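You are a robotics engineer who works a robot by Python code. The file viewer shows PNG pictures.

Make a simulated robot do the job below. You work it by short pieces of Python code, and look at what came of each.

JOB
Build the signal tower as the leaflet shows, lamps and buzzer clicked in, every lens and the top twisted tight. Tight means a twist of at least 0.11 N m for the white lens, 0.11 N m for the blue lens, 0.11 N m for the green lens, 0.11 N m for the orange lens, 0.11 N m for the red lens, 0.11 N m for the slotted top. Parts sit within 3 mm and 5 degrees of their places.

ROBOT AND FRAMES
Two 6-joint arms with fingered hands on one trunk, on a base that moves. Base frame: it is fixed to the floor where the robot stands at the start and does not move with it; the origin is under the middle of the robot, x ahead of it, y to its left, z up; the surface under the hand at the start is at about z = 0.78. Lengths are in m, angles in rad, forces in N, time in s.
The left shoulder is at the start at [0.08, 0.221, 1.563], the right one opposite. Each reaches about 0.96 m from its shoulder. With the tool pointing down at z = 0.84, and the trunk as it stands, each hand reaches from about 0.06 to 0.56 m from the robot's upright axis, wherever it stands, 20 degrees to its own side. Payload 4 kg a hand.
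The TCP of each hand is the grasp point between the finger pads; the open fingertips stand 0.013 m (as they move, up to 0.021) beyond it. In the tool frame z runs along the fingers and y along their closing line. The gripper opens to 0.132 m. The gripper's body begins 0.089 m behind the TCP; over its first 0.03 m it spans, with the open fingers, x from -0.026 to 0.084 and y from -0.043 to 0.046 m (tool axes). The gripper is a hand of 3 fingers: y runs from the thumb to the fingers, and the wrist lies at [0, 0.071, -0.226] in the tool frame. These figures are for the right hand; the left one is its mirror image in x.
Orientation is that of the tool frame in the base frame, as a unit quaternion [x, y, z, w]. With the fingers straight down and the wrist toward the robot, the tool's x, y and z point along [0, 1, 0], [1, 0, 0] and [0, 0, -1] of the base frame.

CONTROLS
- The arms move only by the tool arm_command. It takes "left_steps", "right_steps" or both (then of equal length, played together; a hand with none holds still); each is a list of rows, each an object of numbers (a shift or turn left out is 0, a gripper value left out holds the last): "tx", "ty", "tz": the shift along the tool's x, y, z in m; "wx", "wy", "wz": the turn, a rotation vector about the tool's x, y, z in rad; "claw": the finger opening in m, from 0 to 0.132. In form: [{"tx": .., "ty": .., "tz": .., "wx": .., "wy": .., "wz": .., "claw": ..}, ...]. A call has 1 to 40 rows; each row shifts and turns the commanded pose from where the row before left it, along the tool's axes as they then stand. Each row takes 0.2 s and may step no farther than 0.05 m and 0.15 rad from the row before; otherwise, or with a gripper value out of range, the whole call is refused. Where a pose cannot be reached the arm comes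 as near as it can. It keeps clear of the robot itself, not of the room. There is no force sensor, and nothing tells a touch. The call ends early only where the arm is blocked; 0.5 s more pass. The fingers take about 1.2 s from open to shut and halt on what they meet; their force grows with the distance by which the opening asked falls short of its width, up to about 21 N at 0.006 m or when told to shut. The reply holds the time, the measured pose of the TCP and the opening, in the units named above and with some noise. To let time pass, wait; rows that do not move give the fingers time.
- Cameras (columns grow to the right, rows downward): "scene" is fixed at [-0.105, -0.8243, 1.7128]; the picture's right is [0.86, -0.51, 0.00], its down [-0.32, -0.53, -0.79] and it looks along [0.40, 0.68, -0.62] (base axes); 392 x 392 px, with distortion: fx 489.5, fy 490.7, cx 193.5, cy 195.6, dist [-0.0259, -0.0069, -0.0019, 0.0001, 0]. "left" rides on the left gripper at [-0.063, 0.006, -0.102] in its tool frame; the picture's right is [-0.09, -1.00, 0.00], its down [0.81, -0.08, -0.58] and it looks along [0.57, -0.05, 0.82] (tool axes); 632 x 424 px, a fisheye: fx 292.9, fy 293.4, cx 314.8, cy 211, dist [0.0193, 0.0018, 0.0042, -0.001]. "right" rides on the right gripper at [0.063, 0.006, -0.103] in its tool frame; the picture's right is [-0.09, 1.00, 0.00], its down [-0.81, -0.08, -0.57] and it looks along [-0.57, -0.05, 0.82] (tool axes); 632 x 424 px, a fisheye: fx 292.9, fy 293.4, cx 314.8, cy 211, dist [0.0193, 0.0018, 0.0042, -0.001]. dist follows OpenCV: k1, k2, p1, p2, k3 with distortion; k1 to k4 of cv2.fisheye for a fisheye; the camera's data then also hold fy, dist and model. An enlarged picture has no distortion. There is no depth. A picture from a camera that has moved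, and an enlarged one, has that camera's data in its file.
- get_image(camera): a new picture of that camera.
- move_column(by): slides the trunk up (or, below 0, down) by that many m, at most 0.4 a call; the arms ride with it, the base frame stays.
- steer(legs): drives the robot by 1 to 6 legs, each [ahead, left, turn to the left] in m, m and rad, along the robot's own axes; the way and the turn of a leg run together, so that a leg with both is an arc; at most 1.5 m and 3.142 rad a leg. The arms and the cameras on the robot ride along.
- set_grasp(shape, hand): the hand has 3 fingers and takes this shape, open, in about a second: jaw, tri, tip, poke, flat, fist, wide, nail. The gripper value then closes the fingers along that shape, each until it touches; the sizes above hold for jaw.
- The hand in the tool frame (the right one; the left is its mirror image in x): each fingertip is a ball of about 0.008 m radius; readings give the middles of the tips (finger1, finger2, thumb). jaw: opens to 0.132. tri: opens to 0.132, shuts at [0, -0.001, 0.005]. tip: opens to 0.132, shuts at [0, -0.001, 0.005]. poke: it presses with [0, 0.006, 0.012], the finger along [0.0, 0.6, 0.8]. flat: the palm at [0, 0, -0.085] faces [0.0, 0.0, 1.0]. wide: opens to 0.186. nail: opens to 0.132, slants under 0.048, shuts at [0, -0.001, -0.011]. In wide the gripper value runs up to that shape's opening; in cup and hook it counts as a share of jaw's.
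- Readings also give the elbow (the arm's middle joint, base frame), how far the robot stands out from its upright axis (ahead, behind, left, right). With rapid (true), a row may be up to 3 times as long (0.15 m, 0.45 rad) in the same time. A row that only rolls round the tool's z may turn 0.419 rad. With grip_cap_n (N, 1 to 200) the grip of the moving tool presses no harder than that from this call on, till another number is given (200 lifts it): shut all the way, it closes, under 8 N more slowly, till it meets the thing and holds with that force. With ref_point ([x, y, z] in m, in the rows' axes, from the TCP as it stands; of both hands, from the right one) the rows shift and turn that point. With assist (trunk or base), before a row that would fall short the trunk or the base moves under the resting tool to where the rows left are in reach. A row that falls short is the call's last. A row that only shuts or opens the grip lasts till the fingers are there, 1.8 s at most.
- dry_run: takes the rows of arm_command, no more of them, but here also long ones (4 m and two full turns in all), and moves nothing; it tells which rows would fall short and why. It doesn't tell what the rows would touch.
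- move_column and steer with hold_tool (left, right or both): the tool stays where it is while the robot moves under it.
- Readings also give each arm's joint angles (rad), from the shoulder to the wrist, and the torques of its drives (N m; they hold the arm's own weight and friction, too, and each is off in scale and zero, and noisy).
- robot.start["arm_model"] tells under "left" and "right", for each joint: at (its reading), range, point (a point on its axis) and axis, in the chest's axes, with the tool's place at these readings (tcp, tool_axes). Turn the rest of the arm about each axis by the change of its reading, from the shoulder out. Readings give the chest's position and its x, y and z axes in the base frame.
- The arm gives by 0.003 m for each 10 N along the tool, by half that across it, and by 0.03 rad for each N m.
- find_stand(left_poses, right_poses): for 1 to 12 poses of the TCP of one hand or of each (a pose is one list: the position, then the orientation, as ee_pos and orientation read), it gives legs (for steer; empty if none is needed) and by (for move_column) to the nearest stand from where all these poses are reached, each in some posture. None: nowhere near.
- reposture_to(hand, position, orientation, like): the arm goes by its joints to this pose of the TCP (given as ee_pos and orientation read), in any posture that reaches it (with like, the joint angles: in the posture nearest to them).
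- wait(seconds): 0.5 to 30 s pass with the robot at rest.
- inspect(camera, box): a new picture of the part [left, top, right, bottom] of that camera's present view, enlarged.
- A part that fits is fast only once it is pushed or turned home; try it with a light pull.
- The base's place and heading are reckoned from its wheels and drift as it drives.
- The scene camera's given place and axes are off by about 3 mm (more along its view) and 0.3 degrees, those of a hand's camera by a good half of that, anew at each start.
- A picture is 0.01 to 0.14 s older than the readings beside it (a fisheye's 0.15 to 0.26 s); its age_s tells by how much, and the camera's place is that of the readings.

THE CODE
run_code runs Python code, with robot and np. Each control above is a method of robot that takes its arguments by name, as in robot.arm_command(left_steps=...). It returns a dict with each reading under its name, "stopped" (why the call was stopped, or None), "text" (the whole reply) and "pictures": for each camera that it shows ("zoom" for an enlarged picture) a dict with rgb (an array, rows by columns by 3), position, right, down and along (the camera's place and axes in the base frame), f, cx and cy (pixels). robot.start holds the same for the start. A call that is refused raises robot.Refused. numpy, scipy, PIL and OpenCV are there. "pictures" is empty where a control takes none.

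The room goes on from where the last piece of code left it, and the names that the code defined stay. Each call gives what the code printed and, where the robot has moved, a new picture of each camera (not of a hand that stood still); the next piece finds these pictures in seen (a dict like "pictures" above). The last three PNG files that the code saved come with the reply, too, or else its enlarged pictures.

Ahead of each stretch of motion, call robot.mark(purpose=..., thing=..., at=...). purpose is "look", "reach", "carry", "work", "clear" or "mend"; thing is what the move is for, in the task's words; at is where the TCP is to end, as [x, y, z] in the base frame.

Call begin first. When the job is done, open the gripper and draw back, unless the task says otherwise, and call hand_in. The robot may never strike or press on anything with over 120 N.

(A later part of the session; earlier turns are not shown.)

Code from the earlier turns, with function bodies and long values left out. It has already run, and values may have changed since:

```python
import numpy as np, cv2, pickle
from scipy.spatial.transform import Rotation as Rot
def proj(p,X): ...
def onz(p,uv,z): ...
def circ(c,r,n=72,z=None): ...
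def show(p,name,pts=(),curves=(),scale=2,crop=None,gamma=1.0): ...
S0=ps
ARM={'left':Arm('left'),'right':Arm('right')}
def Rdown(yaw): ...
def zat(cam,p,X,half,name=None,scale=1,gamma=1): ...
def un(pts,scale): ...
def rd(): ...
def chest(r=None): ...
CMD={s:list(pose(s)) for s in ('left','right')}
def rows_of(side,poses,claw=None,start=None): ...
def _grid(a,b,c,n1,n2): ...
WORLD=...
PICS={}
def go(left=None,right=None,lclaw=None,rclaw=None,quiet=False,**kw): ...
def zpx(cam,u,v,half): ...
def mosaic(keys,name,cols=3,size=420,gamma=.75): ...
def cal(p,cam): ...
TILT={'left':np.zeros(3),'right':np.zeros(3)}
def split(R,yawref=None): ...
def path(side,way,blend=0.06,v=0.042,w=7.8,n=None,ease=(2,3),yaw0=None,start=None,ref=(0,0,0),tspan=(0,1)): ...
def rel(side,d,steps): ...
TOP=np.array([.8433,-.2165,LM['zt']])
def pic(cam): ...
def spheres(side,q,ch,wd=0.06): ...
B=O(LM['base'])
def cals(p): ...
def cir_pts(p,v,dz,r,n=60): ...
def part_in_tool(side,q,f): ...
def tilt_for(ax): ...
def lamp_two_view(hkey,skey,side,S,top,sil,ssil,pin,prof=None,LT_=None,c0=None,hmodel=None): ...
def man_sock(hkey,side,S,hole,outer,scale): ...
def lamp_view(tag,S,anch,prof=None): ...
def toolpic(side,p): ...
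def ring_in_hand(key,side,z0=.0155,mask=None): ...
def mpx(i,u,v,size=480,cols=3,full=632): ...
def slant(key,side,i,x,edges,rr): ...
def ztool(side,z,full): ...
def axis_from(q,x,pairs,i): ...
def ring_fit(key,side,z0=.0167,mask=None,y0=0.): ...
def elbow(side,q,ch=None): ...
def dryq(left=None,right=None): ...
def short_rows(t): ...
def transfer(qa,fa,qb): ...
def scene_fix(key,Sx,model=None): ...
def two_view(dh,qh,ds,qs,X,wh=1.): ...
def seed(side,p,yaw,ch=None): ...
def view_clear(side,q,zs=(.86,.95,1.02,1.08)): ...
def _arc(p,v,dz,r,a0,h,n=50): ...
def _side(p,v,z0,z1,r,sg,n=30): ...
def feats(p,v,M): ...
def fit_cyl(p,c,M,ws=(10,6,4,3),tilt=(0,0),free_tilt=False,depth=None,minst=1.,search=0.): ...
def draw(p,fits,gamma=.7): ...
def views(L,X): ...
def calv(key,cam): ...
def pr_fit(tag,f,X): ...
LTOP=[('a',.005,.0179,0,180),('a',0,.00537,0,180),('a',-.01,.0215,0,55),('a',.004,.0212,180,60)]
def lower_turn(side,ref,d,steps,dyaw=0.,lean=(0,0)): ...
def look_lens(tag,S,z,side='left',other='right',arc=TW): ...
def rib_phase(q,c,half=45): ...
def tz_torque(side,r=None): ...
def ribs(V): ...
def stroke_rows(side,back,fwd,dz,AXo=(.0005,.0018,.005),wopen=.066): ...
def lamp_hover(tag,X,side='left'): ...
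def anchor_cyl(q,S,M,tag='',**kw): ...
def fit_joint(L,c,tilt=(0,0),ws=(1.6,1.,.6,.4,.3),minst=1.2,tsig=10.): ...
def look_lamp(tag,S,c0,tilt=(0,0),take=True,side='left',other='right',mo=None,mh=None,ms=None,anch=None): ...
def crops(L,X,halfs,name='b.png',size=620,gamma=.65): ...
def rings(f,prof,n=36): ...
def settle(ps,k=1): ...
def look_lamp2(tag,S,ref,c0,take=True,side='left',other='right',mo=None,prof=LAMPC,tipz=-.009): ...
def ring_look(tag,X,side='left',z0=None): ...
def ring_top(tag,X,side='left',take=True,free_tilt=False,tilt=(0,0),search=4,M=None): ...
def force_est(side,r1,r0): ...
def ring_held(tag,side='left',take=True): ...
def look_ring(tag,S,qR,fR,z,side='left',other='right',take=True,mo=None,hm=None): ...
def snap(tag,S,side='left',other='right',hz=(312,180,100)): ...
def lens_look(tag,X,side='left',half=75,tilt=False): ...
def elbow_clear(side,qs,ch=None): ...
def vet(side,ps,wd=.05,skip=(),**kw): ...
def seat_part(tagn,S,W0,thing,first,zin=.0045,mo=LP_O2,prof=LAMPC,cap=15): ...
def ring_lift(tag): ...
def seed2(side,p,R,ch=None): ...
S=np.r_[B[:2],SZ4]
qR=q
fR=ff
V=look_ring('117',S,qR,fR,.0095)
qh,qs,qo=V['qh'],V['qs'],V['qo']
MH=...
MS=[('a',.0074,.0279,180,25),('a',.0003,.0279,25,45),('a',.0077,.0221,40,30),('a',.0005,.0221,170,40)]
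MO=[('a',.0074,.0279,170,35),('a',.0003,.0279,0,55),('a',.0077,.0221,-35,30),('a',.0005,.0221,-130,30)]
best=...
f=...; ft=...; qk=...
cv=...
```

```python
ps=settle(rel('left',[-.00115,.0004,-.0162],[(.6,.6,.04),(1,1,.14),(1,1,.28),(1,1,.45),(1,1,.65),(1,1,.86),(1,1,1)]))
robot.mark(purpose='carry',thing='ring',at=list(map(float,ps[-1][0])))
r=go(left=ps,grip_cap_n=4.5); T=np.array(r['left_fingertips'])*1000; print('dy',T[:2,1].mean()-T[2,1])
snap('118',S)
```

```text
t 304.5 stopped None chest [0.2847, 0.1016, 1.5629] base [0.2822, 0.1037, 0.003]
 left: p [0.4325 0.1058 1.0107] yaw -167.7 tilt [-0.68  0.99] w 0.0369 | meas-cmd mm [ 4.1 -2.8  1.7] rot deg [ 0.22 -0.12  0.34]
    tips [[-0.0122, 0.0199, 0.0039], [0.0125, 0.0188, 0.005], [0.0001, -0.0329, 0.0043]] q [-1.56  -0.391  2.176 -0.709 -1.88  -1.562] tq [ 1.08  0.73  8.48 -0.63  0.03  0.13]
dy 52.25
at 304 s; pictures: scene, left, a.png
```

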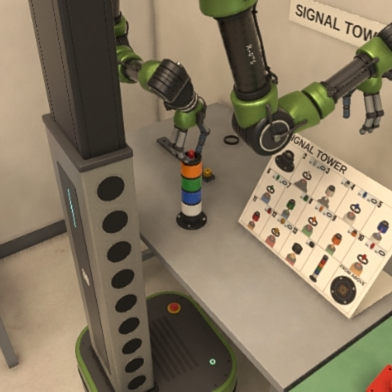

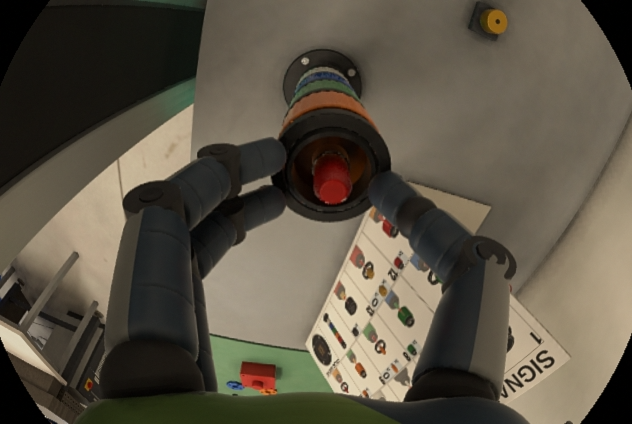

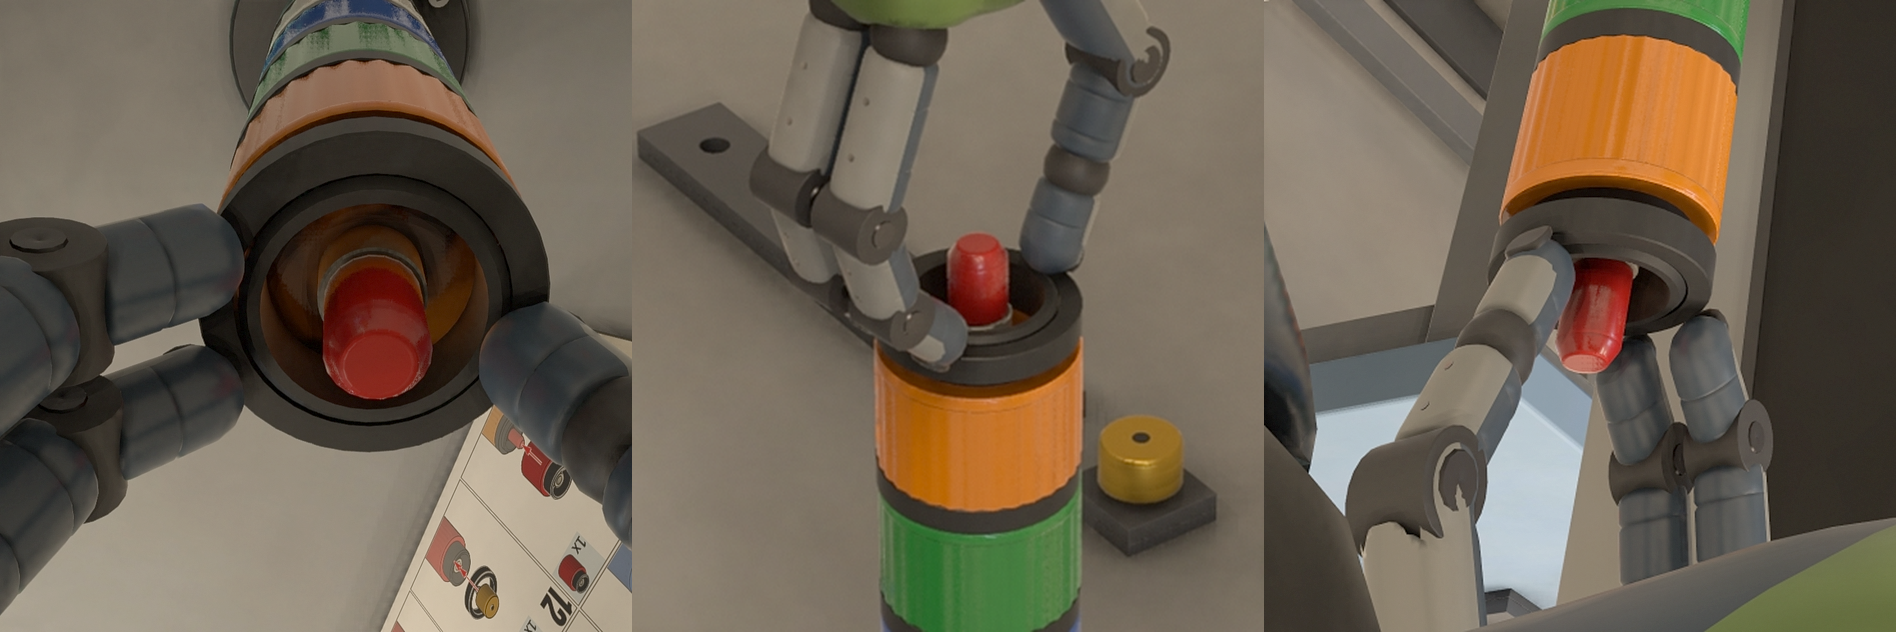

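```python
ch=chest(); print(ch[0], ARM['left'].rng.round(2), ARM['right'].rng.round(2))
def yaw_rng(side,c,zt,dch=(0,0,0),step=5,ref=(0,0,0),T=None,mm=.04):
    cp=ch[0]+np.array(dch); a=ARM[side]; out=[]; pc=np.array([c[0],c[1],zt])-cp; sh=a.P[0]; az=np.degrees(np.arctan2(pc[1]-sh[1],pc[0]-sh[0])); res={}
    for sgn in (1,-1):
        q=np.array([np.radians(az)*(1 if side=='left' else -1),0.6,0.9,0,-1.9,0])
        for rl in np.arange(0,181,step)*sgn:
            R=Rdown(az+rl) if T is None else Rdown(az+rl)@Rot.from_rotvec(T).as_matrix()
            q2,e=a.ik(pc-R@np.array(ref),R,q,clip=False)
            if e<1e-3: q=q2
            ec=elbow_clear(side,[q2],(cp,np.eye(3)))[0]
            res[rl]=' ' if e>1e-3 else (str(int(a.margin(q2).argmin())+1) if a.margin(q2).min()<mm else ('e' if ec<.005 else '#'))
    s=''.join(res[k] for k in sorted(res)); ks=sorted(res); iv=[]; st=None
    for k in ks+[999]:
        if k!=999 and res[k]=='#':
            if st is None: st=k
            en=k
        elif st is not None: iv.append((round(az+st),round(az+en))); st=None
    return round(az),s,iv
for side in ('left','right'):
    for dch in ((0,0,0),(0,0,.023)):
        for z in (1.02,1.04,1.06,1.08,1.10):
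            print(side,dch,z,*yaw_rng(side,B,z,dch))
```

```text
[0.2847 0.1016 1.5629] [[-1.87  1.87]
 [-1.15  2.16]
 [ 0.03  2.57]
 [-2.86  2.86]
 [-2.01  2.01]
 [-3.    3.  ]] [[-1.87  1.87]
 [-1.15  2.16]
 [ 0.03  2.57]
 [-2.86  2.86]
 [-2.01  2.01]
 [-3.    3.  ]]
left (0, 0, 0) 1.02 -70 66#################55555555555555555555555555555555555#################66 [(-240, -160), (20, 100)]
left (0, 0, 0) 1.04 -70 66################5555555555555555555555555555555555555################66 [(-240, -165), (25, 100)]
left (0, 0, 0) 1.06 -70 66###############555555555555555555555555555555555555555###############66 [(-240, -170), (30, 100)]
left (0, 0, 0) 1.08 -70 66##############55555555555555555555555555555555555555555##############66 [(-240, -175), (35, 100)]
left (0, 0, 0) 1.1 -70 6633333########555555555555555555555555555555555555555555#########3333366 [(-215, -180), (35, 75)]
left (0, 0, 0.023) 1.02 -70 66##################555555555555555555555555555555555##################66 [(-240, -155), (15, 100)]
left (0, 0, 0.023) 1.04 -70 66#################55555555555555555555555555555555555#################66 [(-240, -160), (20, 100)]
left (0, 0, 0.023) 1.06 -70 66################5555555555555555555555555555555555555################66 [(-240, -165), (25, 100)]
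left (0, 0, 0.023) 1.08 -70 66###############555555555555555555555555555555555555555###############66 [(-240, -170), (30, 100)]
left (0, 0, 0.023) 1.1 -70 66##############5555555555555555555555555555555555555555###############66 [(-240, -175), (30, 100)]
right (0, 0, 0) 1.02 72 66#################55555555555555555555555555555555555#################66 [(-98, -18), (162, 242)]
right (0, 0, 0) 1.04 72 66################5555555555555555555555555555555555555################66 [(-98, -23), (167, 242)]
right (0, 0, 0) 1.06 72 66###############555555555555555555555555555555555555555###############66 [(-98, -28), (172, 242)]
right (0, 0, 0) 1.08 72 66##############55555555555555555555555555555555555555555##############66 [(-98, -33), (177, 242)]
right (0, 0, 0) 1.1 72 66##############555555555555555555555555555555555555555555#############66 [(-98, -33), (182, 242)]
right (0, 0, 0.023) 1.02 72 66##################555555555555555555555555555555555##################66 [(-98, -13), (157, 242)]
right (0, 0, 0.023) 1.04 72 66#################55555555555555555555555555555555555#################66 [(-98, -18), (162, 242)]
right (0, 0, 0.023) 1.06 72 66################5555555555555555555555555555555555555################66 [(-98, -23), (167, 242)]
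right (0, 0, 0.023) 1.08 72 66###############555555555555555555555555555555555555555###############66 [(-98, -28), (172, 242)]
right (0, 0, 0.023) 1.1 72 66###############5555555555555555555555555555555555555555##############66 [(-98, -28), (177, 242)]
at 304 s; pictures: none, as the robot has not moved
```

```python
RED=np.array([.8649,-.1056,.8246])
def clr(side,q,cp,wd=.07,skip=()):
    Sp=spheres(side,q,(cp,np.eye(3)),wd); o={}
    for nm,P,rr in Sp:
        for k,d in [('leaf',np.linalg.norm(WORLD['leaf']-P,axis=1).min()-rr),('wall',0.952-0.066*(P[1]-0.12)-P[0]-rr)]+[(k,np.hypot(max(np.hypot(P[0]-x,P[1]-y)-rc,0),max(P[2]-zt,0))-rr) for k,(x,y,zt,rc) in WORLD['cyl'].items() if k in('red','top') and k not in skip]:
            if k not in o or d<o[k][0]: o[k]=(round(float(d),3),nm)
    return o
for nm,X,z in (('red',RED,.8043),('top',TOP,.797)):
  for dz in (-.03,-.05,-.07,-.09,-.12):
    cp=ch[0]+[0,0,dz]; print(nm,'trunk',round(cp[2],3))
    for yaw in range(-130,71,15):
        q,rl=seed('right',[X[0],X[1],z+.08],yaw,(cp,np.eye(3))); q,e=ARM['right'].ik(np.array([X[0],X[1],z])-cp,Rdown(yaw),q,clip=False)
        if e<1e-3 and ARM['right'].margin(q).min()>.05:
            c=clr('right',q,cp,skip=(nm,))
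            if min(v[0] for v in c.values())>-.005: print('  ',yaw,q.round(2),c)
```

```text
red trunk 1.533
   -100 [ 0.11  0.48  0.63  0.76 -1.18  1.31] {'leaf': (0.008, 'fore'), 'wall': (0.017, 'cam'), 'top': (0.031, 'finger')}
   -85 [ 0.11  0.61  0.38  0.72 -1.25  1.05] {'leaf': (0.031, 'fore'), 'wall': (0.014, 'cam'), 'top': (0.029, 'finger')}
red trunk 1.513
   -85 [ 0.11  0.51  0.64  0.7  -1.37  1.15] {'leaf': (0.008, 'fore'), 'wall': (0.014, 'cam'), 'top': (0.029, 'finger')}
   -70 [ 0.1   0.63  0.41  0.62 -1.43  0.91] {'leaf': (0.034, 'fore'), 'wall': (0.015, 'cam'), 'top': (0.032, 'finger')}
red trunk 1.493
   -70 [ 0.1   0.54  0.64  0.62 -1.54  1.  ] {'leaf': (0.009, 'fore'), 'wall': (0.015, 'cam'), 'top': (0.032, 'finger')}
   -55 [ 0.08  0.65  0.45  0.52 -1.59  0.76] {'leaf': (0.031, 'fore'), 'wall': (0.005, 'wrist'), 'top': (0.04, 'finger')}
   65 [-0.15  0.6   0.54 -0.57 -1.58 -0.86] {'leaf': (0.022, 'fore'), 'wall': (0.008, 'wrist'), 'top': (0.033, 'finger')}
red trunk 1.473
   -55 [ 0.08  0.57  0.66  0.52 -1.7   0.83] {'leaf': (0.008, 'fore'), 'wall': (0.005, 'wrist'), 'top': (0.04, 'finger')}
   65 [-0.15  0.54  0.71 -0.57 -1.67 -0.92] {'leaf': (0.002, 'fore'), 'wall': (0.008, 'wrist'), 'top': (0.033, 'finger')}
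red trunk 1.443
top trunk 1.533
   -100 [ 0.34  0.53  0.51  0.72 -1.27  1.1 ] {'leaf': (-0.003, 'fore'), 'wall': (0.046, 'cam'), 'red': (0.025, 'finger')}
top trunk 1.513
   -85 [ 0.33  0.55  0.54  0.63 -1.45  0.96] {'leaf': (0.002, 'fore'), 'wall': (0.043, 'cam'), 'red': (0.028, 'finger')}
   50 [ 0.08  0.72  0.21 -0.56 -1.42 -0.72] {'leaf': (0.04, 'cam'), 'wall': (0.022, 'wrist'), 'red': (0.026, 'finger')}
   65 [ 0.06  0.54  0.57 -0.65 -1.44 -0.99] {'leaf': (0.01, 'fore'), 'wall': (0.037, 'wrist'), 'red': (0.024, 'finger')}
top trunk 1.493
   -70 [ 0.31  0.57  0.57  0.53 -1.61  0.81] {'leaf': (0.001, 'fore'), 'wall': (0.044, 'cam'), 'red': (0.036, 'finger')}
   -55 [ 0.28  0.69  0.34  0.41 -1.61  0.57] {'leaf': (0.026, 'fore'), 'wall': (0.034, 'wrist'), 'red': (0.047, 'finger')}
   35 [ 0.1   0.67  0.39 -0.44 -1.62 -0.61] {'leaf': (0.03, 'fore'), 'wall': (0.01, 'wrist'), 'red': (0.034, 'finger')}
   50 [ 0.08  0.56  0.59 -0.55 -1.6  -0.84] {'leaf': (0.008, 'fore'), 'wall': (0.022, 'wrist'), 'red': (0.026, 'finger')}
top trunk 1.473
   -55 [ 0.28  0.59  0.61  0.42 -1.76  0.64] {'leaf': (-0.001, 'fore'), 'wall': (0.034, 'wrist'), 'red': (0.047, 'finger')}
   -40 [ 0.26  0.65  0.49  0.28 -1.78  0.41] {'leaf': (0.014, 'fore'), 'wall': (0.02, 'wrist'), 'red': (0.059, 'finger')}
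   -25 [ 0.22  0.72  0.37  0.14 -1.77  0.19] {'leaf': (0.028, 'fore'), 'wall': (0.009, 'wrist'), 'red': (0.06, 'cam')}
   -10 [ 0.19  0.75  0.3  -0.01 -1.75 -0.01] {'leaf': (0.034, 'finger'), 'wall': (0.002, 'wrist'), 'red': (0.057, 'cam')}
   5 [ 0.16  0.71  0.38 -0.16 -1.77 -0.22] {'leaf': (0.03, 'fore'), 'wall': (0.0, 'wrist'), 'red': (0.058, 'cam')}
   20 [ 0.13  0.64  0.5  -0.31 -1.78 -0.44] {'leaf': (0.018, 'fore'), 'wall': (0.003, 'wrist'), 'red': (0.045, 'finger')}
   35 [ 0.1   0.58  0.63 -0.44 -1.76 -0.67] {'leaf': (0.004, 'fore'), 'wall': (0.01, 'wrist'), 'red': (0.034, 'finger')}
top trunk 1.443
at 304 s; pictures: none, as the robot has not moved
```

```python
for dz in (0,-.01,-.02,-.04):
    cp=ch[0]+[0,0,dz]; print('trunk',round(cp[2],3))
    for yaw in range(-140,-70,5):
        q,rl=seed('right',[RED[0],RED[1],.8043+.08],yaw,(cp,np.eye(3))); q,e=ARM['right'].ik(np.array([RED[0],RED[1],.8043])-cp,Rdown(yaw),q,clip=False)
        if e<1e-3 and ARM['right'].margin(q).min()>.05:
            c=clr('right',q,cp,skip=('red',))
            if min(v[0] for v in c.values())>-.005: print('  ',yaw,q.round(2),c)
pr=pic('right'); PICS['r119']=pr; ps_=pic('scene')
wl=[np.array([[0.952-0.066*(y-0.12),y,.7786] for y in np.linspace(-.5,.5,80)])]
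show(cal(pr,'right'),'a.png',curves=wl,scale=2,gamma=.7)
z=zat('scene',S0,np.array([.8,-.1,1.22]),60); show(z,'b.png',scale=2,gamma=.7)
```

```text
trunk 1.563
   -120 [ 0.1   0.46  0.54  0.86 -0.88  1.47] {'leaf': (0.008, 'fore'), 'wall': (0.029, 'cam'), 'top': (0.029, 'finger')}
   -115 [ 0.1   0.5   0.47  0.86 -0.92  1.38] {'leaf': (0.014, 'fore'), 'wall': (0.025, 'cam'), 'top': (0.029, 'finger')}
   -110 [ 0.11  0.56  0.36  0.87 -0.95  1.27] {'leaf': (0.022, 'fore'), 'wall': (0.022, 'cam'), 'top': (0.029, 'finger')}
trunk 1.553
   -100 [ 0.11  0.71  0.1   0.88 -0.98  1.06] {'leaf': (0.042, 'fore'), 'wall': (0.017, 'cam'), 'top': (0.031, 'finger')}
trunk 1.543
   -115 [ 0.1   0.42  0.69  0.79 -1.01  1.5 ] {'leaf': (-0.002, 'fore'), 'wall': (0.025, 'cam'), 'top': (0.029, 'finger')}
   -110 [ 0.11  0.45  0.64  0.8  -1.06  1.42] {'leaf': (0.003, 'fore'), 'wall': (0.022, 'cam'), 'top': (0.029, 'finger')}
   -105 [ 0.11  0.48  0.59  0.79 -1.1   1.34] {'leaf': (0.009, 'fore'), 'wall': (0.019, 'cam'), 'top': (0.03, 'finger')}
   -100 [ 0.11  0.52  0.52  0.79 -1.13  1.25] {'leaf': (0.016, 'fore'), 'wall': (0.017, 'cam'), 'top': (0.031, 'finger')}
   -95 [ 0.11  0.57  0.42  0.78 -1.15  1.16] {'leaf': (0.025, 'fore'), 'wall': (0.016, 'cam'), 'top': (0.03, 'finger')}
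   -90 [ 0.11  0.68  0.21  0.78 -1.13  1.03] {'leaf': (0.041, 'fore'), 'wall': (0.015, 'cam'), 'top': (0.029, 'finger')}
trunk 1.523
   -105 [ 0.11  0.42  0.76  0.76 -1.18  1.42] {'leaf': (-0.004, 'fore'), 'wall': (0.019, 'cam'), 'top': (0.03, 'finger')}
   -100 [ 0.11  0.44  0.71  0.75 -1.22  1.35] {'leaf': (0.001, 'fore'), 'wall': (0.017, 'cam'), 'top': (0.031, 'finger')}
   -95 [ 0.11  0.47  0.66  0.74 -1.26  1.27] {'leaf': (0.005, 'fore'), 'wall': (0.016, 'cam'), 'top': (0.03, 'finger')}
   -90 [ 0.11  0.51  0.6   0.72 -1.29  1.19] {'leaf': (0.01, 'fore'), 'wall': (0.014, 'cam'), 'top': (0.029, 'finger')}
   -85 [ 0.11  0.55  0.54  0.71 -1.32  1.11] {'leaf': (0.017, 'fore'), 'wall': (0.014, 'cam'), 'top': (0.029, 'finger')}
   -80 [ 0.1   0.59  0.45  0.69 -1.34  1.03] {'leaf': (0.026, 'fore'), 'wall': (0.014, 'cam'), 'top': (0.03, 'finger')}
   -75 [ 0.1   0.67  0.31  0.67 -1.33  0.93] {'leaf': (0.039, 'fore'), 'wall': (0.014, 'cam'), 'top': (0.031, 'finger')}
at 304 s; pictures: a.png, b.png
```

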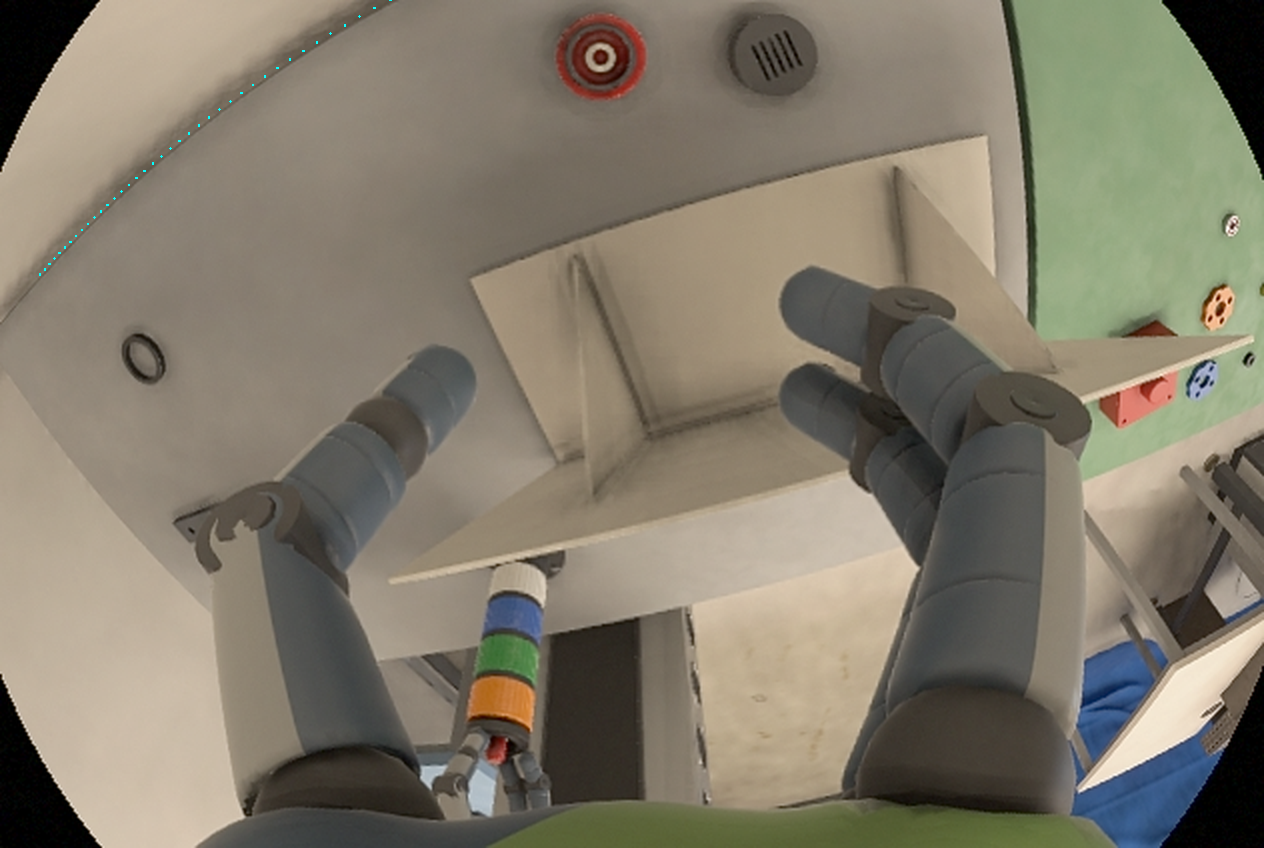

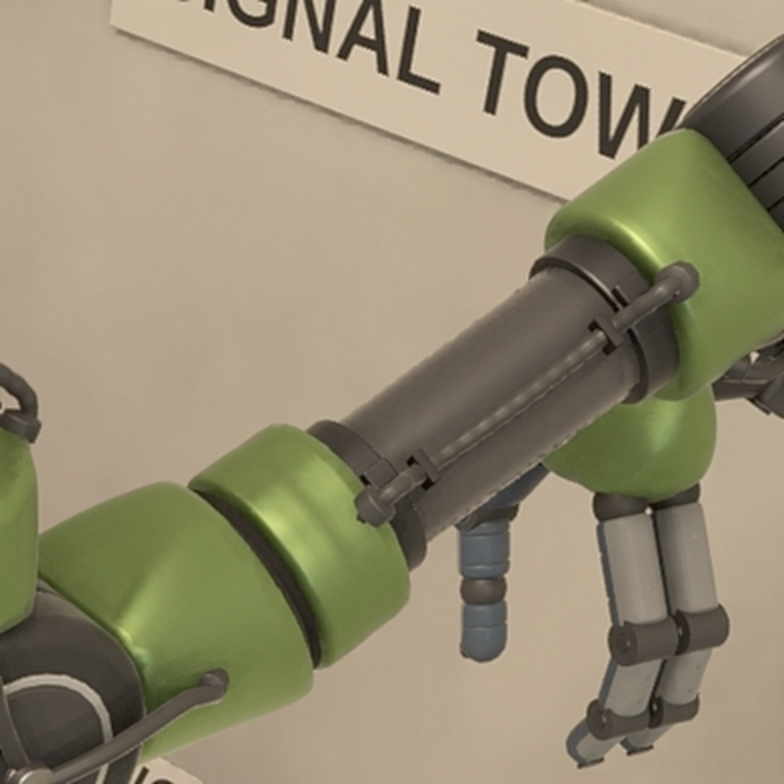

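```python
qr=cal(pr,'right'); qs_=cals(ps_); 
c1=un([[390,581]],2)[0]; c2=un([[1252,338]],2)[0]
print('corners at z=1.043',onz(qr,c1,1.043),onz(qr,c2,1.043),' z=1.03',onz(qr,c1,1.03),onz(qr,c2,1.03))
def campose(side,p,R):
    q=toolpic(side,pic_model[side]); o=dict(q); o['position']=p+R@q['position']
    for k in ('right','down','along'): o[k]=R@q[k]
    return o
pic_model={'left':pic('left'),'right':pr}
def occl(side,q,cam,X,wd):
    Sp=spheres(side,q,ch,wd); a=X-cam['position']; D=np.linalg.norm(a); a/=D; best=9
    for nm,P,rr in Sp:
        if nm=='cam' and np.linalg.norm(P-cam['position'])<.03: continue
        t=(P-cam['position'])@a
        if 0<t<D-.035: best=min(best,np.degrees((np.linalg.norm(np.cross(P-cam['position'],a))-rr)/t))
    return round(best)
qR28=[seed('right',[B[0],B[1],1.03],y)[0] for y in (-28,-60,-96)]
for (x,y,z,yaw,tx) in [(.62,.30,1.06,-135,0),(.62,.30,1.06,-135,-20),(.62,.30,1.06,-125,-20),(.62,.30,1.02,-125,-25),(.60,.30,1.05,-125,-20),(.62,.28,1.05,-130,-20),(.62,.28,1.05,-130,20),(.62,.30,1.10,-165,0),(.64,.26,1.10,-170,0)]:
    R=Rdown(yaw)@Rot.from_rotvec(np.radians([tx,0,0])).as_matrix(); p=np.array([x,y,z]); q,_=seed('left',p,yaw); q,e=ARM['left'].ik(p-ch[0],R,q,clip=False)
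    cam=campose('left',p,R); Xs=[np.r_[B[:2],zz] for zz in (.97,1.0,1.04,1.08)]
    Sl=spheres('left',q,ch,.05); dmin=min(np.linalg.norm(P-P2)-r1-r2 for qq in qR28 for _,P,r1 in Sl for _,P2,r2 in spheres('right',qq,ch,.07))
    print((x,y,z,yaw,tx),'m',ARM['left'].margin(q).min().round(2),'elb',elbow_clear('left',[q])[0],'px',proj(cam,Xs).round(0).tolist(),'own',[occl('left',q,cam,X,.05) for X in Xs],'arm',round(dmin,3),'cam',cam['position'].round(2))
```

```text
corners at z=1.043 [0.6982 0.0355 1.043 ] [ 0.7174 -0.3839  1.043 ]  z=1.03 [0.6851 0.048  1.03  ] [ 0.7059 -0.4055  1.03  ]
(0.62, 0.3, 1.06, -135, 0) m 0.24 elb 0.075 px [[33.0, 130.0], [11.0, 144.0], [-23.0, 166.0], [-60.0, 194.0]] own [9, 9, 9, 9] arm 0.068 cam [0.57 0.34 1.16]
(0.62, 0.3, 1.06, -135, -20) m 0.26 elb 0.072 px [[115.0, 100.0], [93.0, 108.0], [60.0, 121.0], [25.0, 138.0]] own [9, 9, 9, 9] arm 0.105 cam [0.6  0.37 1.16]
(0.62, 0.3, 1.06, -125, -20) m 0.22 elb 0.071 px [[112.0, 58.0], [88.0, 64.0], [52.0, 75.0], [13.0, 88.0]] own [9, 9, 9, 9] arm 0.105 cam [0.59 0.36 1.16]
(0.62, 0.3, 1.02, -125, -25) m 0.3 elb 0.068 px [[101.0, 61.0], [74.0, 68.0], [35.0, 80.0], [-6.0, 95.0]] own [9, 9, 9, 9] arm 0.102 cam [0.59 0.37 1.12]
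(0.6, 0.3, 1.05, -125, -20) m 0.26 elb 0.056 px [[112.0, 75.0], [87.0, 83.0], [51.0, 95.0], [10.0, 111.0]] own [9, 9, 9, 9] arm 0.108 cam [0.57 0.36 1.15]
(0.62, 0.28, 1.05, -130, -20) m 0.25 elb 0.074 px [[112.0, 69.0], [87.0, 76.0], [50.0, 88.0], [9.0, 104.0]] own [9, 9, 9, 9] arm 0.097 cam [0.59 0.34 1.15]
(0.62, 0.28, 1.05, -130, 20) m 0.3 elb 0.122 px [[-66.0, 141.0], [-94.0, 161.0], [-136.0, 197.0], [-183.0, 246.0]] own [9, 9, 9, 9] arm -0.022 cam [0.55 0.29 1.15]
(0.62, 0.3, 1.1, -165, 0) m 0.09 elb 0.058 px [[114.0, 220.0], [101.0, 236.0], [83.0, 261.0], [63.0, 290.0]] own [-1, 0, 4, 6] arm 0.102 cam [0.6  0.36 1.2 ]
(0.64, 0.26, 1.1, -170, 0) m 0.14 elb 0.077 px [[108.0, 203.0], [94.0, 219.0], [74.0, 244.0], [52.0, 273.0]] own [2, 2, 5, 9] arm 0.077 cam [0.62 0.32 1.2 ]
at 304 s; pictures: none, as the robot has not moved
```

```python
WORLD['leaf']=np.vstack([_grid((.549,.031,.78),(.579,-.385,.78),(.699,.038,1.043),44,32),_grid((.737,.042,.78),(.760,-.374,.78),(.737,.042,.785),44,2),np.linspace((.699,.038,1.043),(.722,-.384,1.043),60)])
WORLD['wall']=lambda P:0.952-0.066*(P[1]-0.12)-P[0]
P,R=CMD['left']; y0,E=split(R,-168)
TILT['left']=np.radians([-20,0,0])
pl=[(P,R)]*2+path('left',[(P[0],P[1],P[2]+.05,y0-1),(.53,.205,1.078,-163),(.62,.30,1.08,-145)],blend=[.02,.06],v=.036,ease=(2,4),tspan=(.35,1))
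TILT['right']=np.radians([-.7,0,0])
REFL0=np.array([.0005,.0016,0])
pr_=path('right',[(.852,-.105,1.03,-106),(RED[0]-.002,RED[1]-.001,.93,-110),(RED[0]-.002,RED[1]-.001,.870,-110)],blend=[.05,.04],v=.03,ease=(3,5),ref=REFL0,n=len(pl))
print(len(pl),len(pr_)); print(vet('left',pl,wd=.07,skip=('tower',))); print(vet('right',pr_,wd=.07))
print([ (p*1000).round().tolist() for p,_ in pl])
pe=pr_[-1]; low=[(pe[0]+[0,0,-d],pe[1]) for d in (.03,.05,.068)]; print(vet('right',pr_+low,wd=.07,skip=('red',)))
print(robot.dry_run(right_steps=rows_of('right',pr_+low))['text'])
```

```text
14 14
left: n=14 ikerr 0.0000 margin 0.066 (5, 3) maxdq 0.26 qend [-0.05 -0.24  2.3  -0.21 -1.77 -2.55] {}
   elbow (0.069, 10) dry True 
True
right: n=14 ikerr 0.0000 margin 0.123 (5, 0) maxdq 0.09 qend [ 0.09  0.34  0.96  0.71 -1.21  1.59] {'leaf': (0.04, 'fore', 13), 'wall': (0.023, 'cam', 10), 'red': (0.028, 'finger', 13)}
   elbow (0.218, 0) dry True 
True
[[428.0, 109.0, 1009.0], [428.0, 109.0, 1009.0], [428.0, 109.0, 1018.0], [429.0, 109.0, 1044.0], [447.0, 127.0, 1063.0], [473.0, 151.0, 1067.0], [498.0, 175.0, 1072.0], [523.0, 199.0, 1076.0], [548.0, 224.0, 1078.0], [572.0, 249.0, 1079.0], [593.0, 271.0, 1079.0], [608.0, 287.0, 1080.0], [617.0, 297.0, 1080.0], [620.0, 300.0, 1080.0]]
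right: n=17 ikerr 0.0000 margin 0.123 (5, 0) maxdq 0.28 qend [ 0.09  0.57  0.34  0.87 -0.93  1.27] {'leaf': (0.019, 'fore', 15), 'wall': (0.023, 'cam', 10), 'top': (0.029, 'finger', 16)}
   elbow (0.218, 0) dry True 
True
every row is in reach
right fingertips at the last pose, as now bent (base frame): [[0.861, -0.149, 0.798], [0.838, -0.142, 0.798], [0.878, -0.068, 0.798]]
at 304 s; pictures: scene
```

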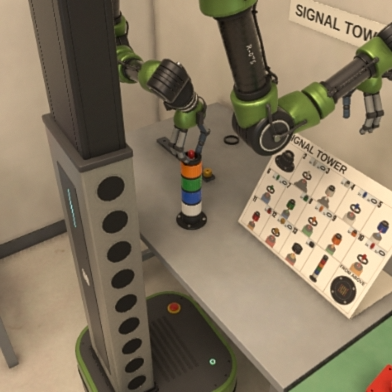

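```python
pl=settle(pl); pr_=settle(pr_)
robot.mark(purpose='reach',thing='red lens',at=list(map(float,pr_[-1][0])))
r=go(left=pl,right=pr_,lclaw=[.07]*6+[.05]*(len(pl)-6),rclaw=[.07]*len(pr_))
q,f,a,ax=lens_look('120',RED,side='right')
PICS['s120']=zat('scene',S0,S,32); pf=pic('left'); PICS['o120']=zat('left',pf,S,36)
mosaic([draw(q,[f]),'s120','o120'],'a.png',cols=3,size=632)
```

```text
t 307.8 stopped None chest [0.2847, 0.1019, 1.5644] base [0.2822, 0.1037, 0.003]
 left: p [0.6215 0.2987 1.0811] yaw -145.0 tilt [-16.19 -11.04] w 0.0498 | meas-cmd mm [ 1.5 -1.3  1.1] rot deg [ 0.19  0.13 -0.1 ]
    tips [[-0.0119, 0.0324, 0.0053], [0.0121, 0.0337, 0.0054], [0.0, -0.0342, 0.0036]] q [-0.066 -0.241  2.306 -0.225 -1.784 -2.541] tq [ 0.57  5.38  9.07 -0.24  0.1   0.02]
 right: p [ 0.8634 -0.1073  0.8707] yaw -109.8 tilt [-0.03 -0.81] w 0.0699 | meas-cmd mm [ 0.4 -2.4  0.7] rot deg [-0.15 -0.21  0.19]
    tips [[0.0127, 0.0428, 0.0048], [-0.012, 0.0434, 0.0059], [0.0003, -0.0431, 0.0035]] q [ 0.103  0.33   0.988  0.714 -1.222  1.588] tq [ 0.51 14.06  7.4   0.56 -0.06 -0.06]
  lens [-0.46 -1.66  0.77] lean [0. 0.] q 0.035 n 198 inl 1.11
  in tool [ 2.4 -2.  45. ] [0.2 0.7]
at 308 s; pictures: scene, right, left, a.png
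```

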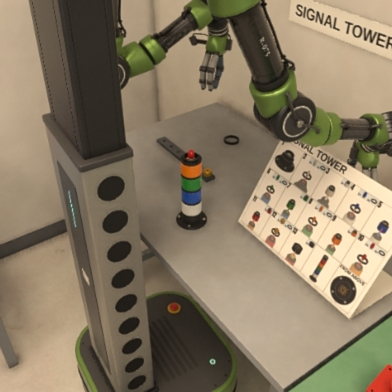

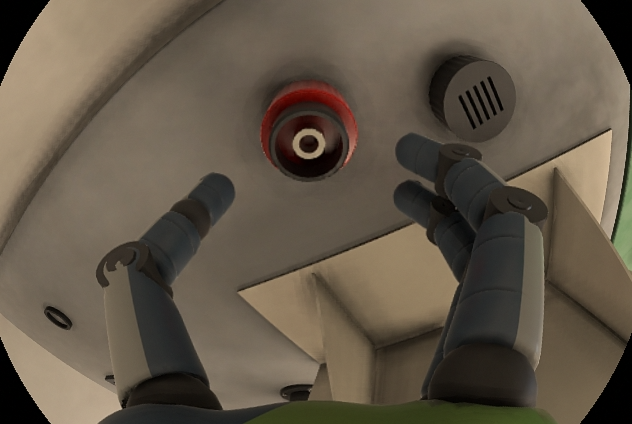

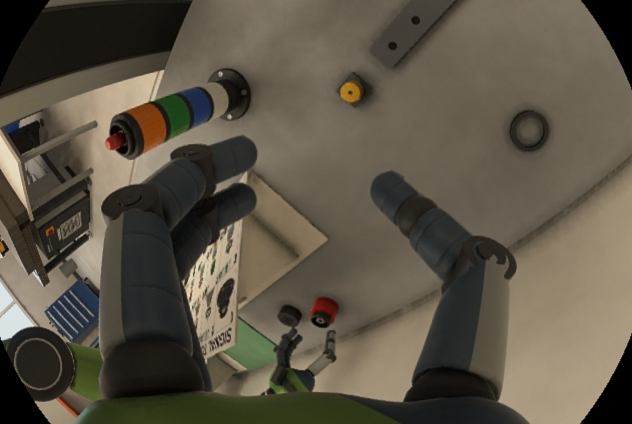

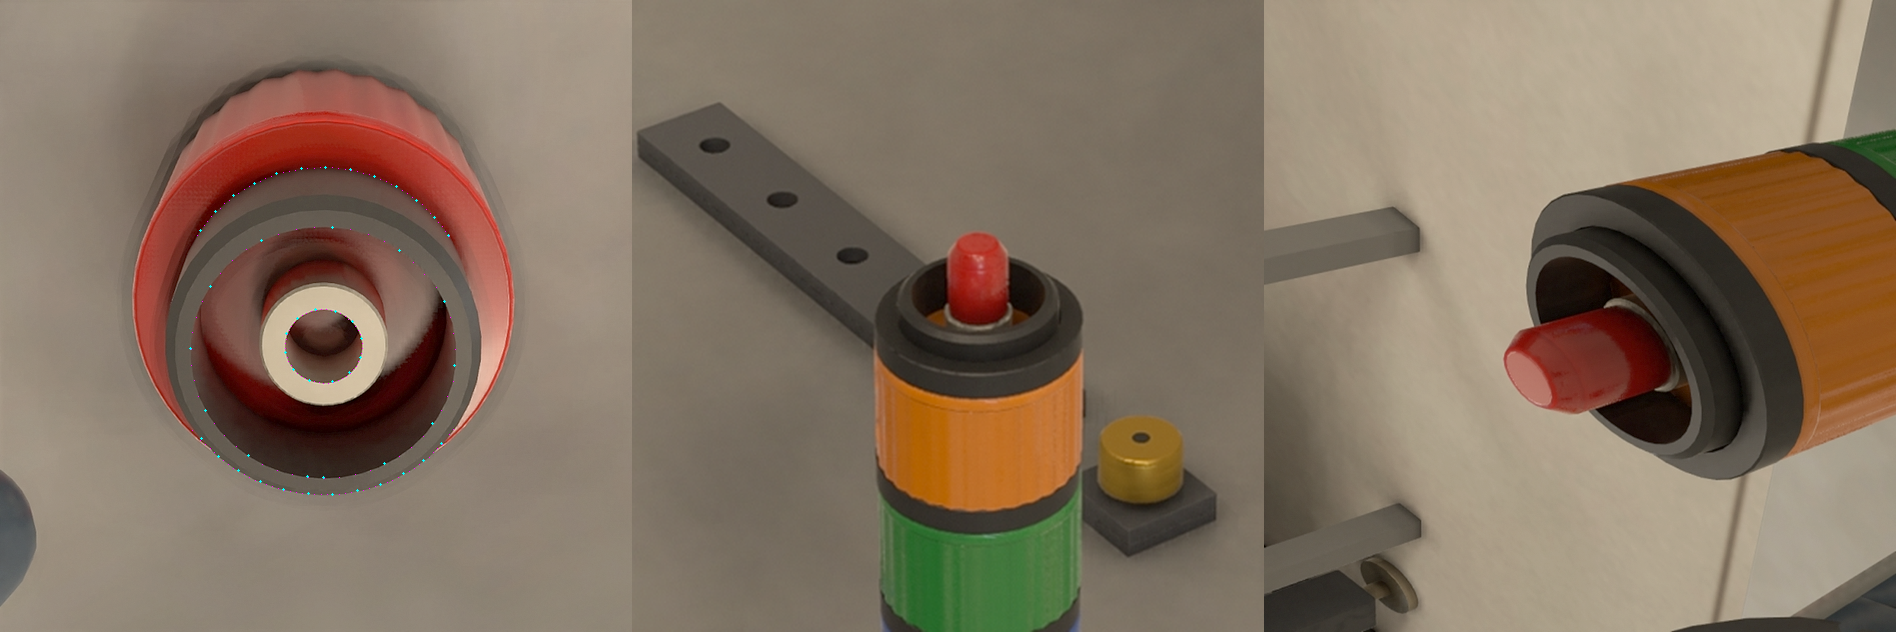

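```python
pf=pic('right'); PICS['top120']=zat('right',pf,TOP+[0,0,.015],56); PICS['topl120']=zat('left',pic('left'),TOP+[0,0,.015],36); PICS['buz120']=zat('left',pic('left'),np.array([.59,.262,.80]),36)
mosaic(['top120','topl120','buz120'],'a.png',cols=3,size=632,gamma=.6)
aL=a.copy(); d=CMD['right'][1]@(a-[0,.0016,-.0203]); print(d)
ps=settle(rel('right',d,[(.4,.4,.1),(.9,.9,.32),(1,1,.58),(1,1,.82),(1,1,.95),(1,1,1)]))
print(vet('right',ps,wd=.07,skip=('red',)))
```

```text
[ 0.0032  0.0018 -0.0653]
right: n=7 ikerr 0.0000 margin 0.227 (3, 5) maxdq 0.16 qend [ 0.09  0.61  0.26  0.89 -0.9   1.24] {'leaf': (0.023, 'fore', 3), 'wall': (0.02, 'cam', 1), 'top': (0.033, 'finger', 6)}
   elbow (0.271, 0) dry True 
True
at 308 s; pictures: scene, a.png
```

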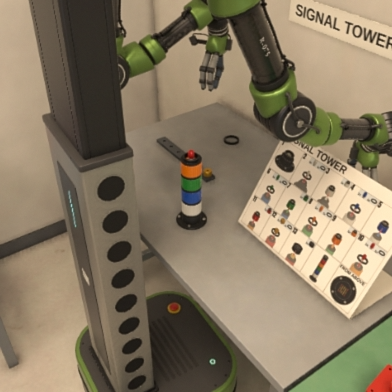

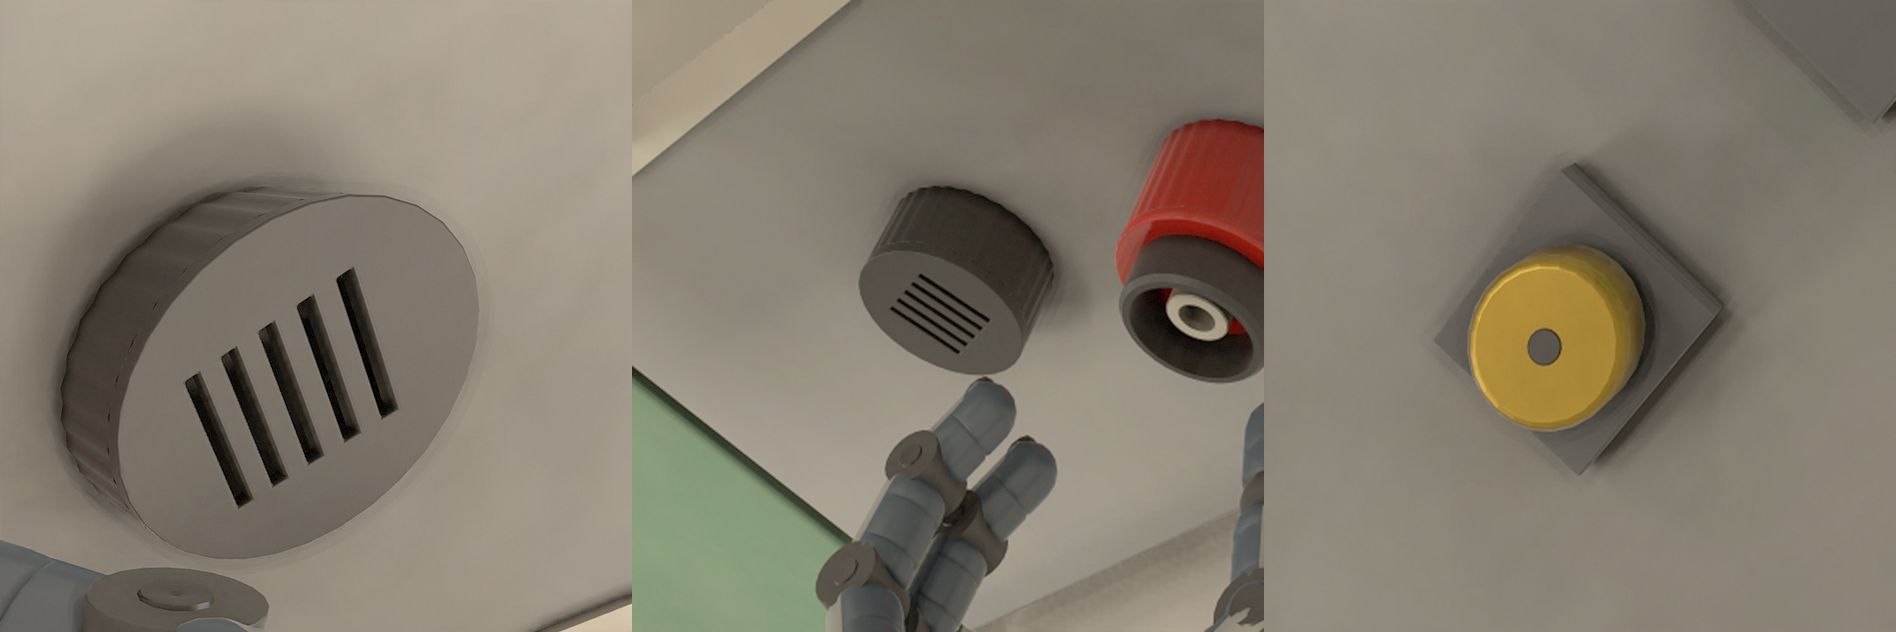

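```python
ps=settle(lower_turn('right',np.array([0,.0016,0]),d,[(.4,.4,.1),(.9,.9,.32),(1,1,.58),(1,1,.82),(1,1,.95),(1,1,1)],dyaw=-3))
assert vet('right',ps,wd=.07,skip=('red',))
robot.mark(purpose='reach',thing='red lens',at=list(map(float,ps[-1][0])))
r=go(right=ps)
GL=f['c'].copy()
PICS['h121']=zpx('right',316,230,130); q=cal(PICS['h121'],'right'); f=fit_cyl(q,GL,LTOP,search=4,depth=.004,free_tilt=True,minst=.6); pr_fit('lens',f,GL); a,ax=part_in_tool('right',q,f); print('  in tool',(a*1000).round(1),np.degrees(ax[:2]).round(1))
mosaic([draw(q,[f])],'a.png',cols=1,size=632)
```

```text
right: n=7 ikerr 0.0000 margin 0.342 (3, 5) maxdq 0.15 qend [ 0.09  0.55  0.38  0.87 -0.91  1.33] {'leaf': (0.02, 'fore', 3), 'wall': (0.022, 'cam', 6), 'top': (0.032, 'finger', 5)}
   elbow (0.27, 0) dry True 
t 309.9 stopped None chest [0.285, 0.1019, 1.5644] base [0.2822, 0.1037, 0.003]
 right: p [ 0.8671 -0.1062  0.8043] yaw -113.0 tilt [-0.38 -0.74] w 0.0699 | meas-cmd mm [ 0.8 -3.  -0.4] rot deg [-0.1   0.11  0.04]
    tips [[0.0127, 0.0428, 0.0048], [-0.012, 0.0434, 0.0059], [0.0003, -0.0431, 0.0035]] q [ 0.098  0.511  0.468  0.843 -0.942  1.367] tq [ 0.74 15.28  6.72  0.52 -0.17 -0.09]
  lens [ 1.3   1.16 -0.89] lean [-0.2  0.1] q 0.041 n 200 inl 1.10
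  in tool [  0.2   0.9 -20.6] [-0.2  0.7]
at 310 s; pictures: scene, right, a.png
```

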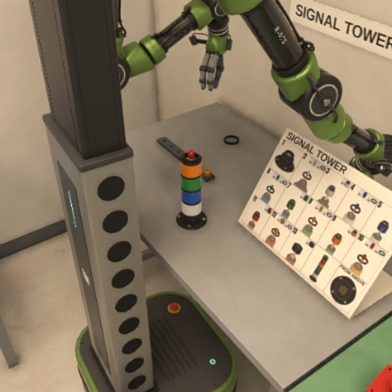

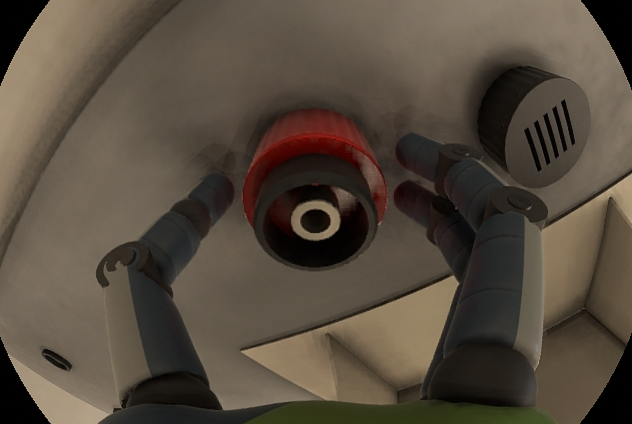

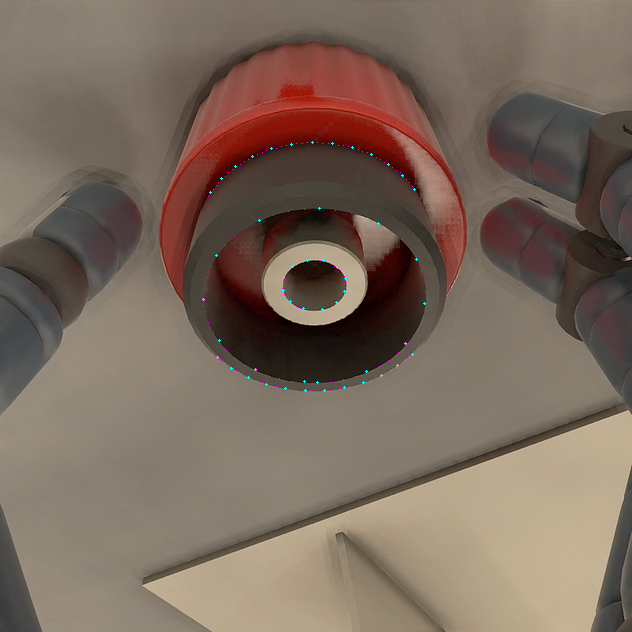

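```python
pf=pic('right'); PICS['top121']=zat('right',pf,TOP+[0,0,.015],72)
P,R=CMD['right']
r=go(right=[(P,R)]*2,rclaw=[0.,0.],grip_cap_n=8)
PICS['h122']=zpx('right',316,230,130); q=cal(PICS['h122'],'right'); f=fit_cyl(q,GL,LTOP,search=4,depth=.004,free_tilt=True,minst=.6); pr_fit('lens',f,GL); a,ax=part_in_tool('right',q,f); print('  in tool',(a*1000).round(1),np.degrees(ax[:2]).round(1))
mosaic([draw(q,[f]),'top121'],'a.png',cols=2,size=632)
```

```text
t 311.5 stopped None chest [0.2852, 0.102, 1.5644] base [0.2822, 0.1037, 0.003]
 right: p [ 0.8669 -0.1039  0.8056] yaw -113.0 tilt [-0.38 -0.74] w 0.049 | meas-cmd mm [ 0.6 -0.7  0.9] rot deg [-0.1   0.11  0.04]
    tips [[0.0119, 0.0331, 0.0049], [-0.012, 0.0335, 0.005], [-0.0001, -0.0319, 0.0036]] q [ 0.096  0.51   0.473  0.843 -0.942  1.372] tq [ 0.93 14.64  6.81  0.47 -0.16 -0.01]
  lens [ 1.38 -0.25 -0.9 ] lean [-0.5 -0.6] q 0.040 n 200 inl 1.11
  in tool [  0.4   2.5 -20.6] [-0.2  1.4]
at 312 s; pictures: scene, right, a.png
```

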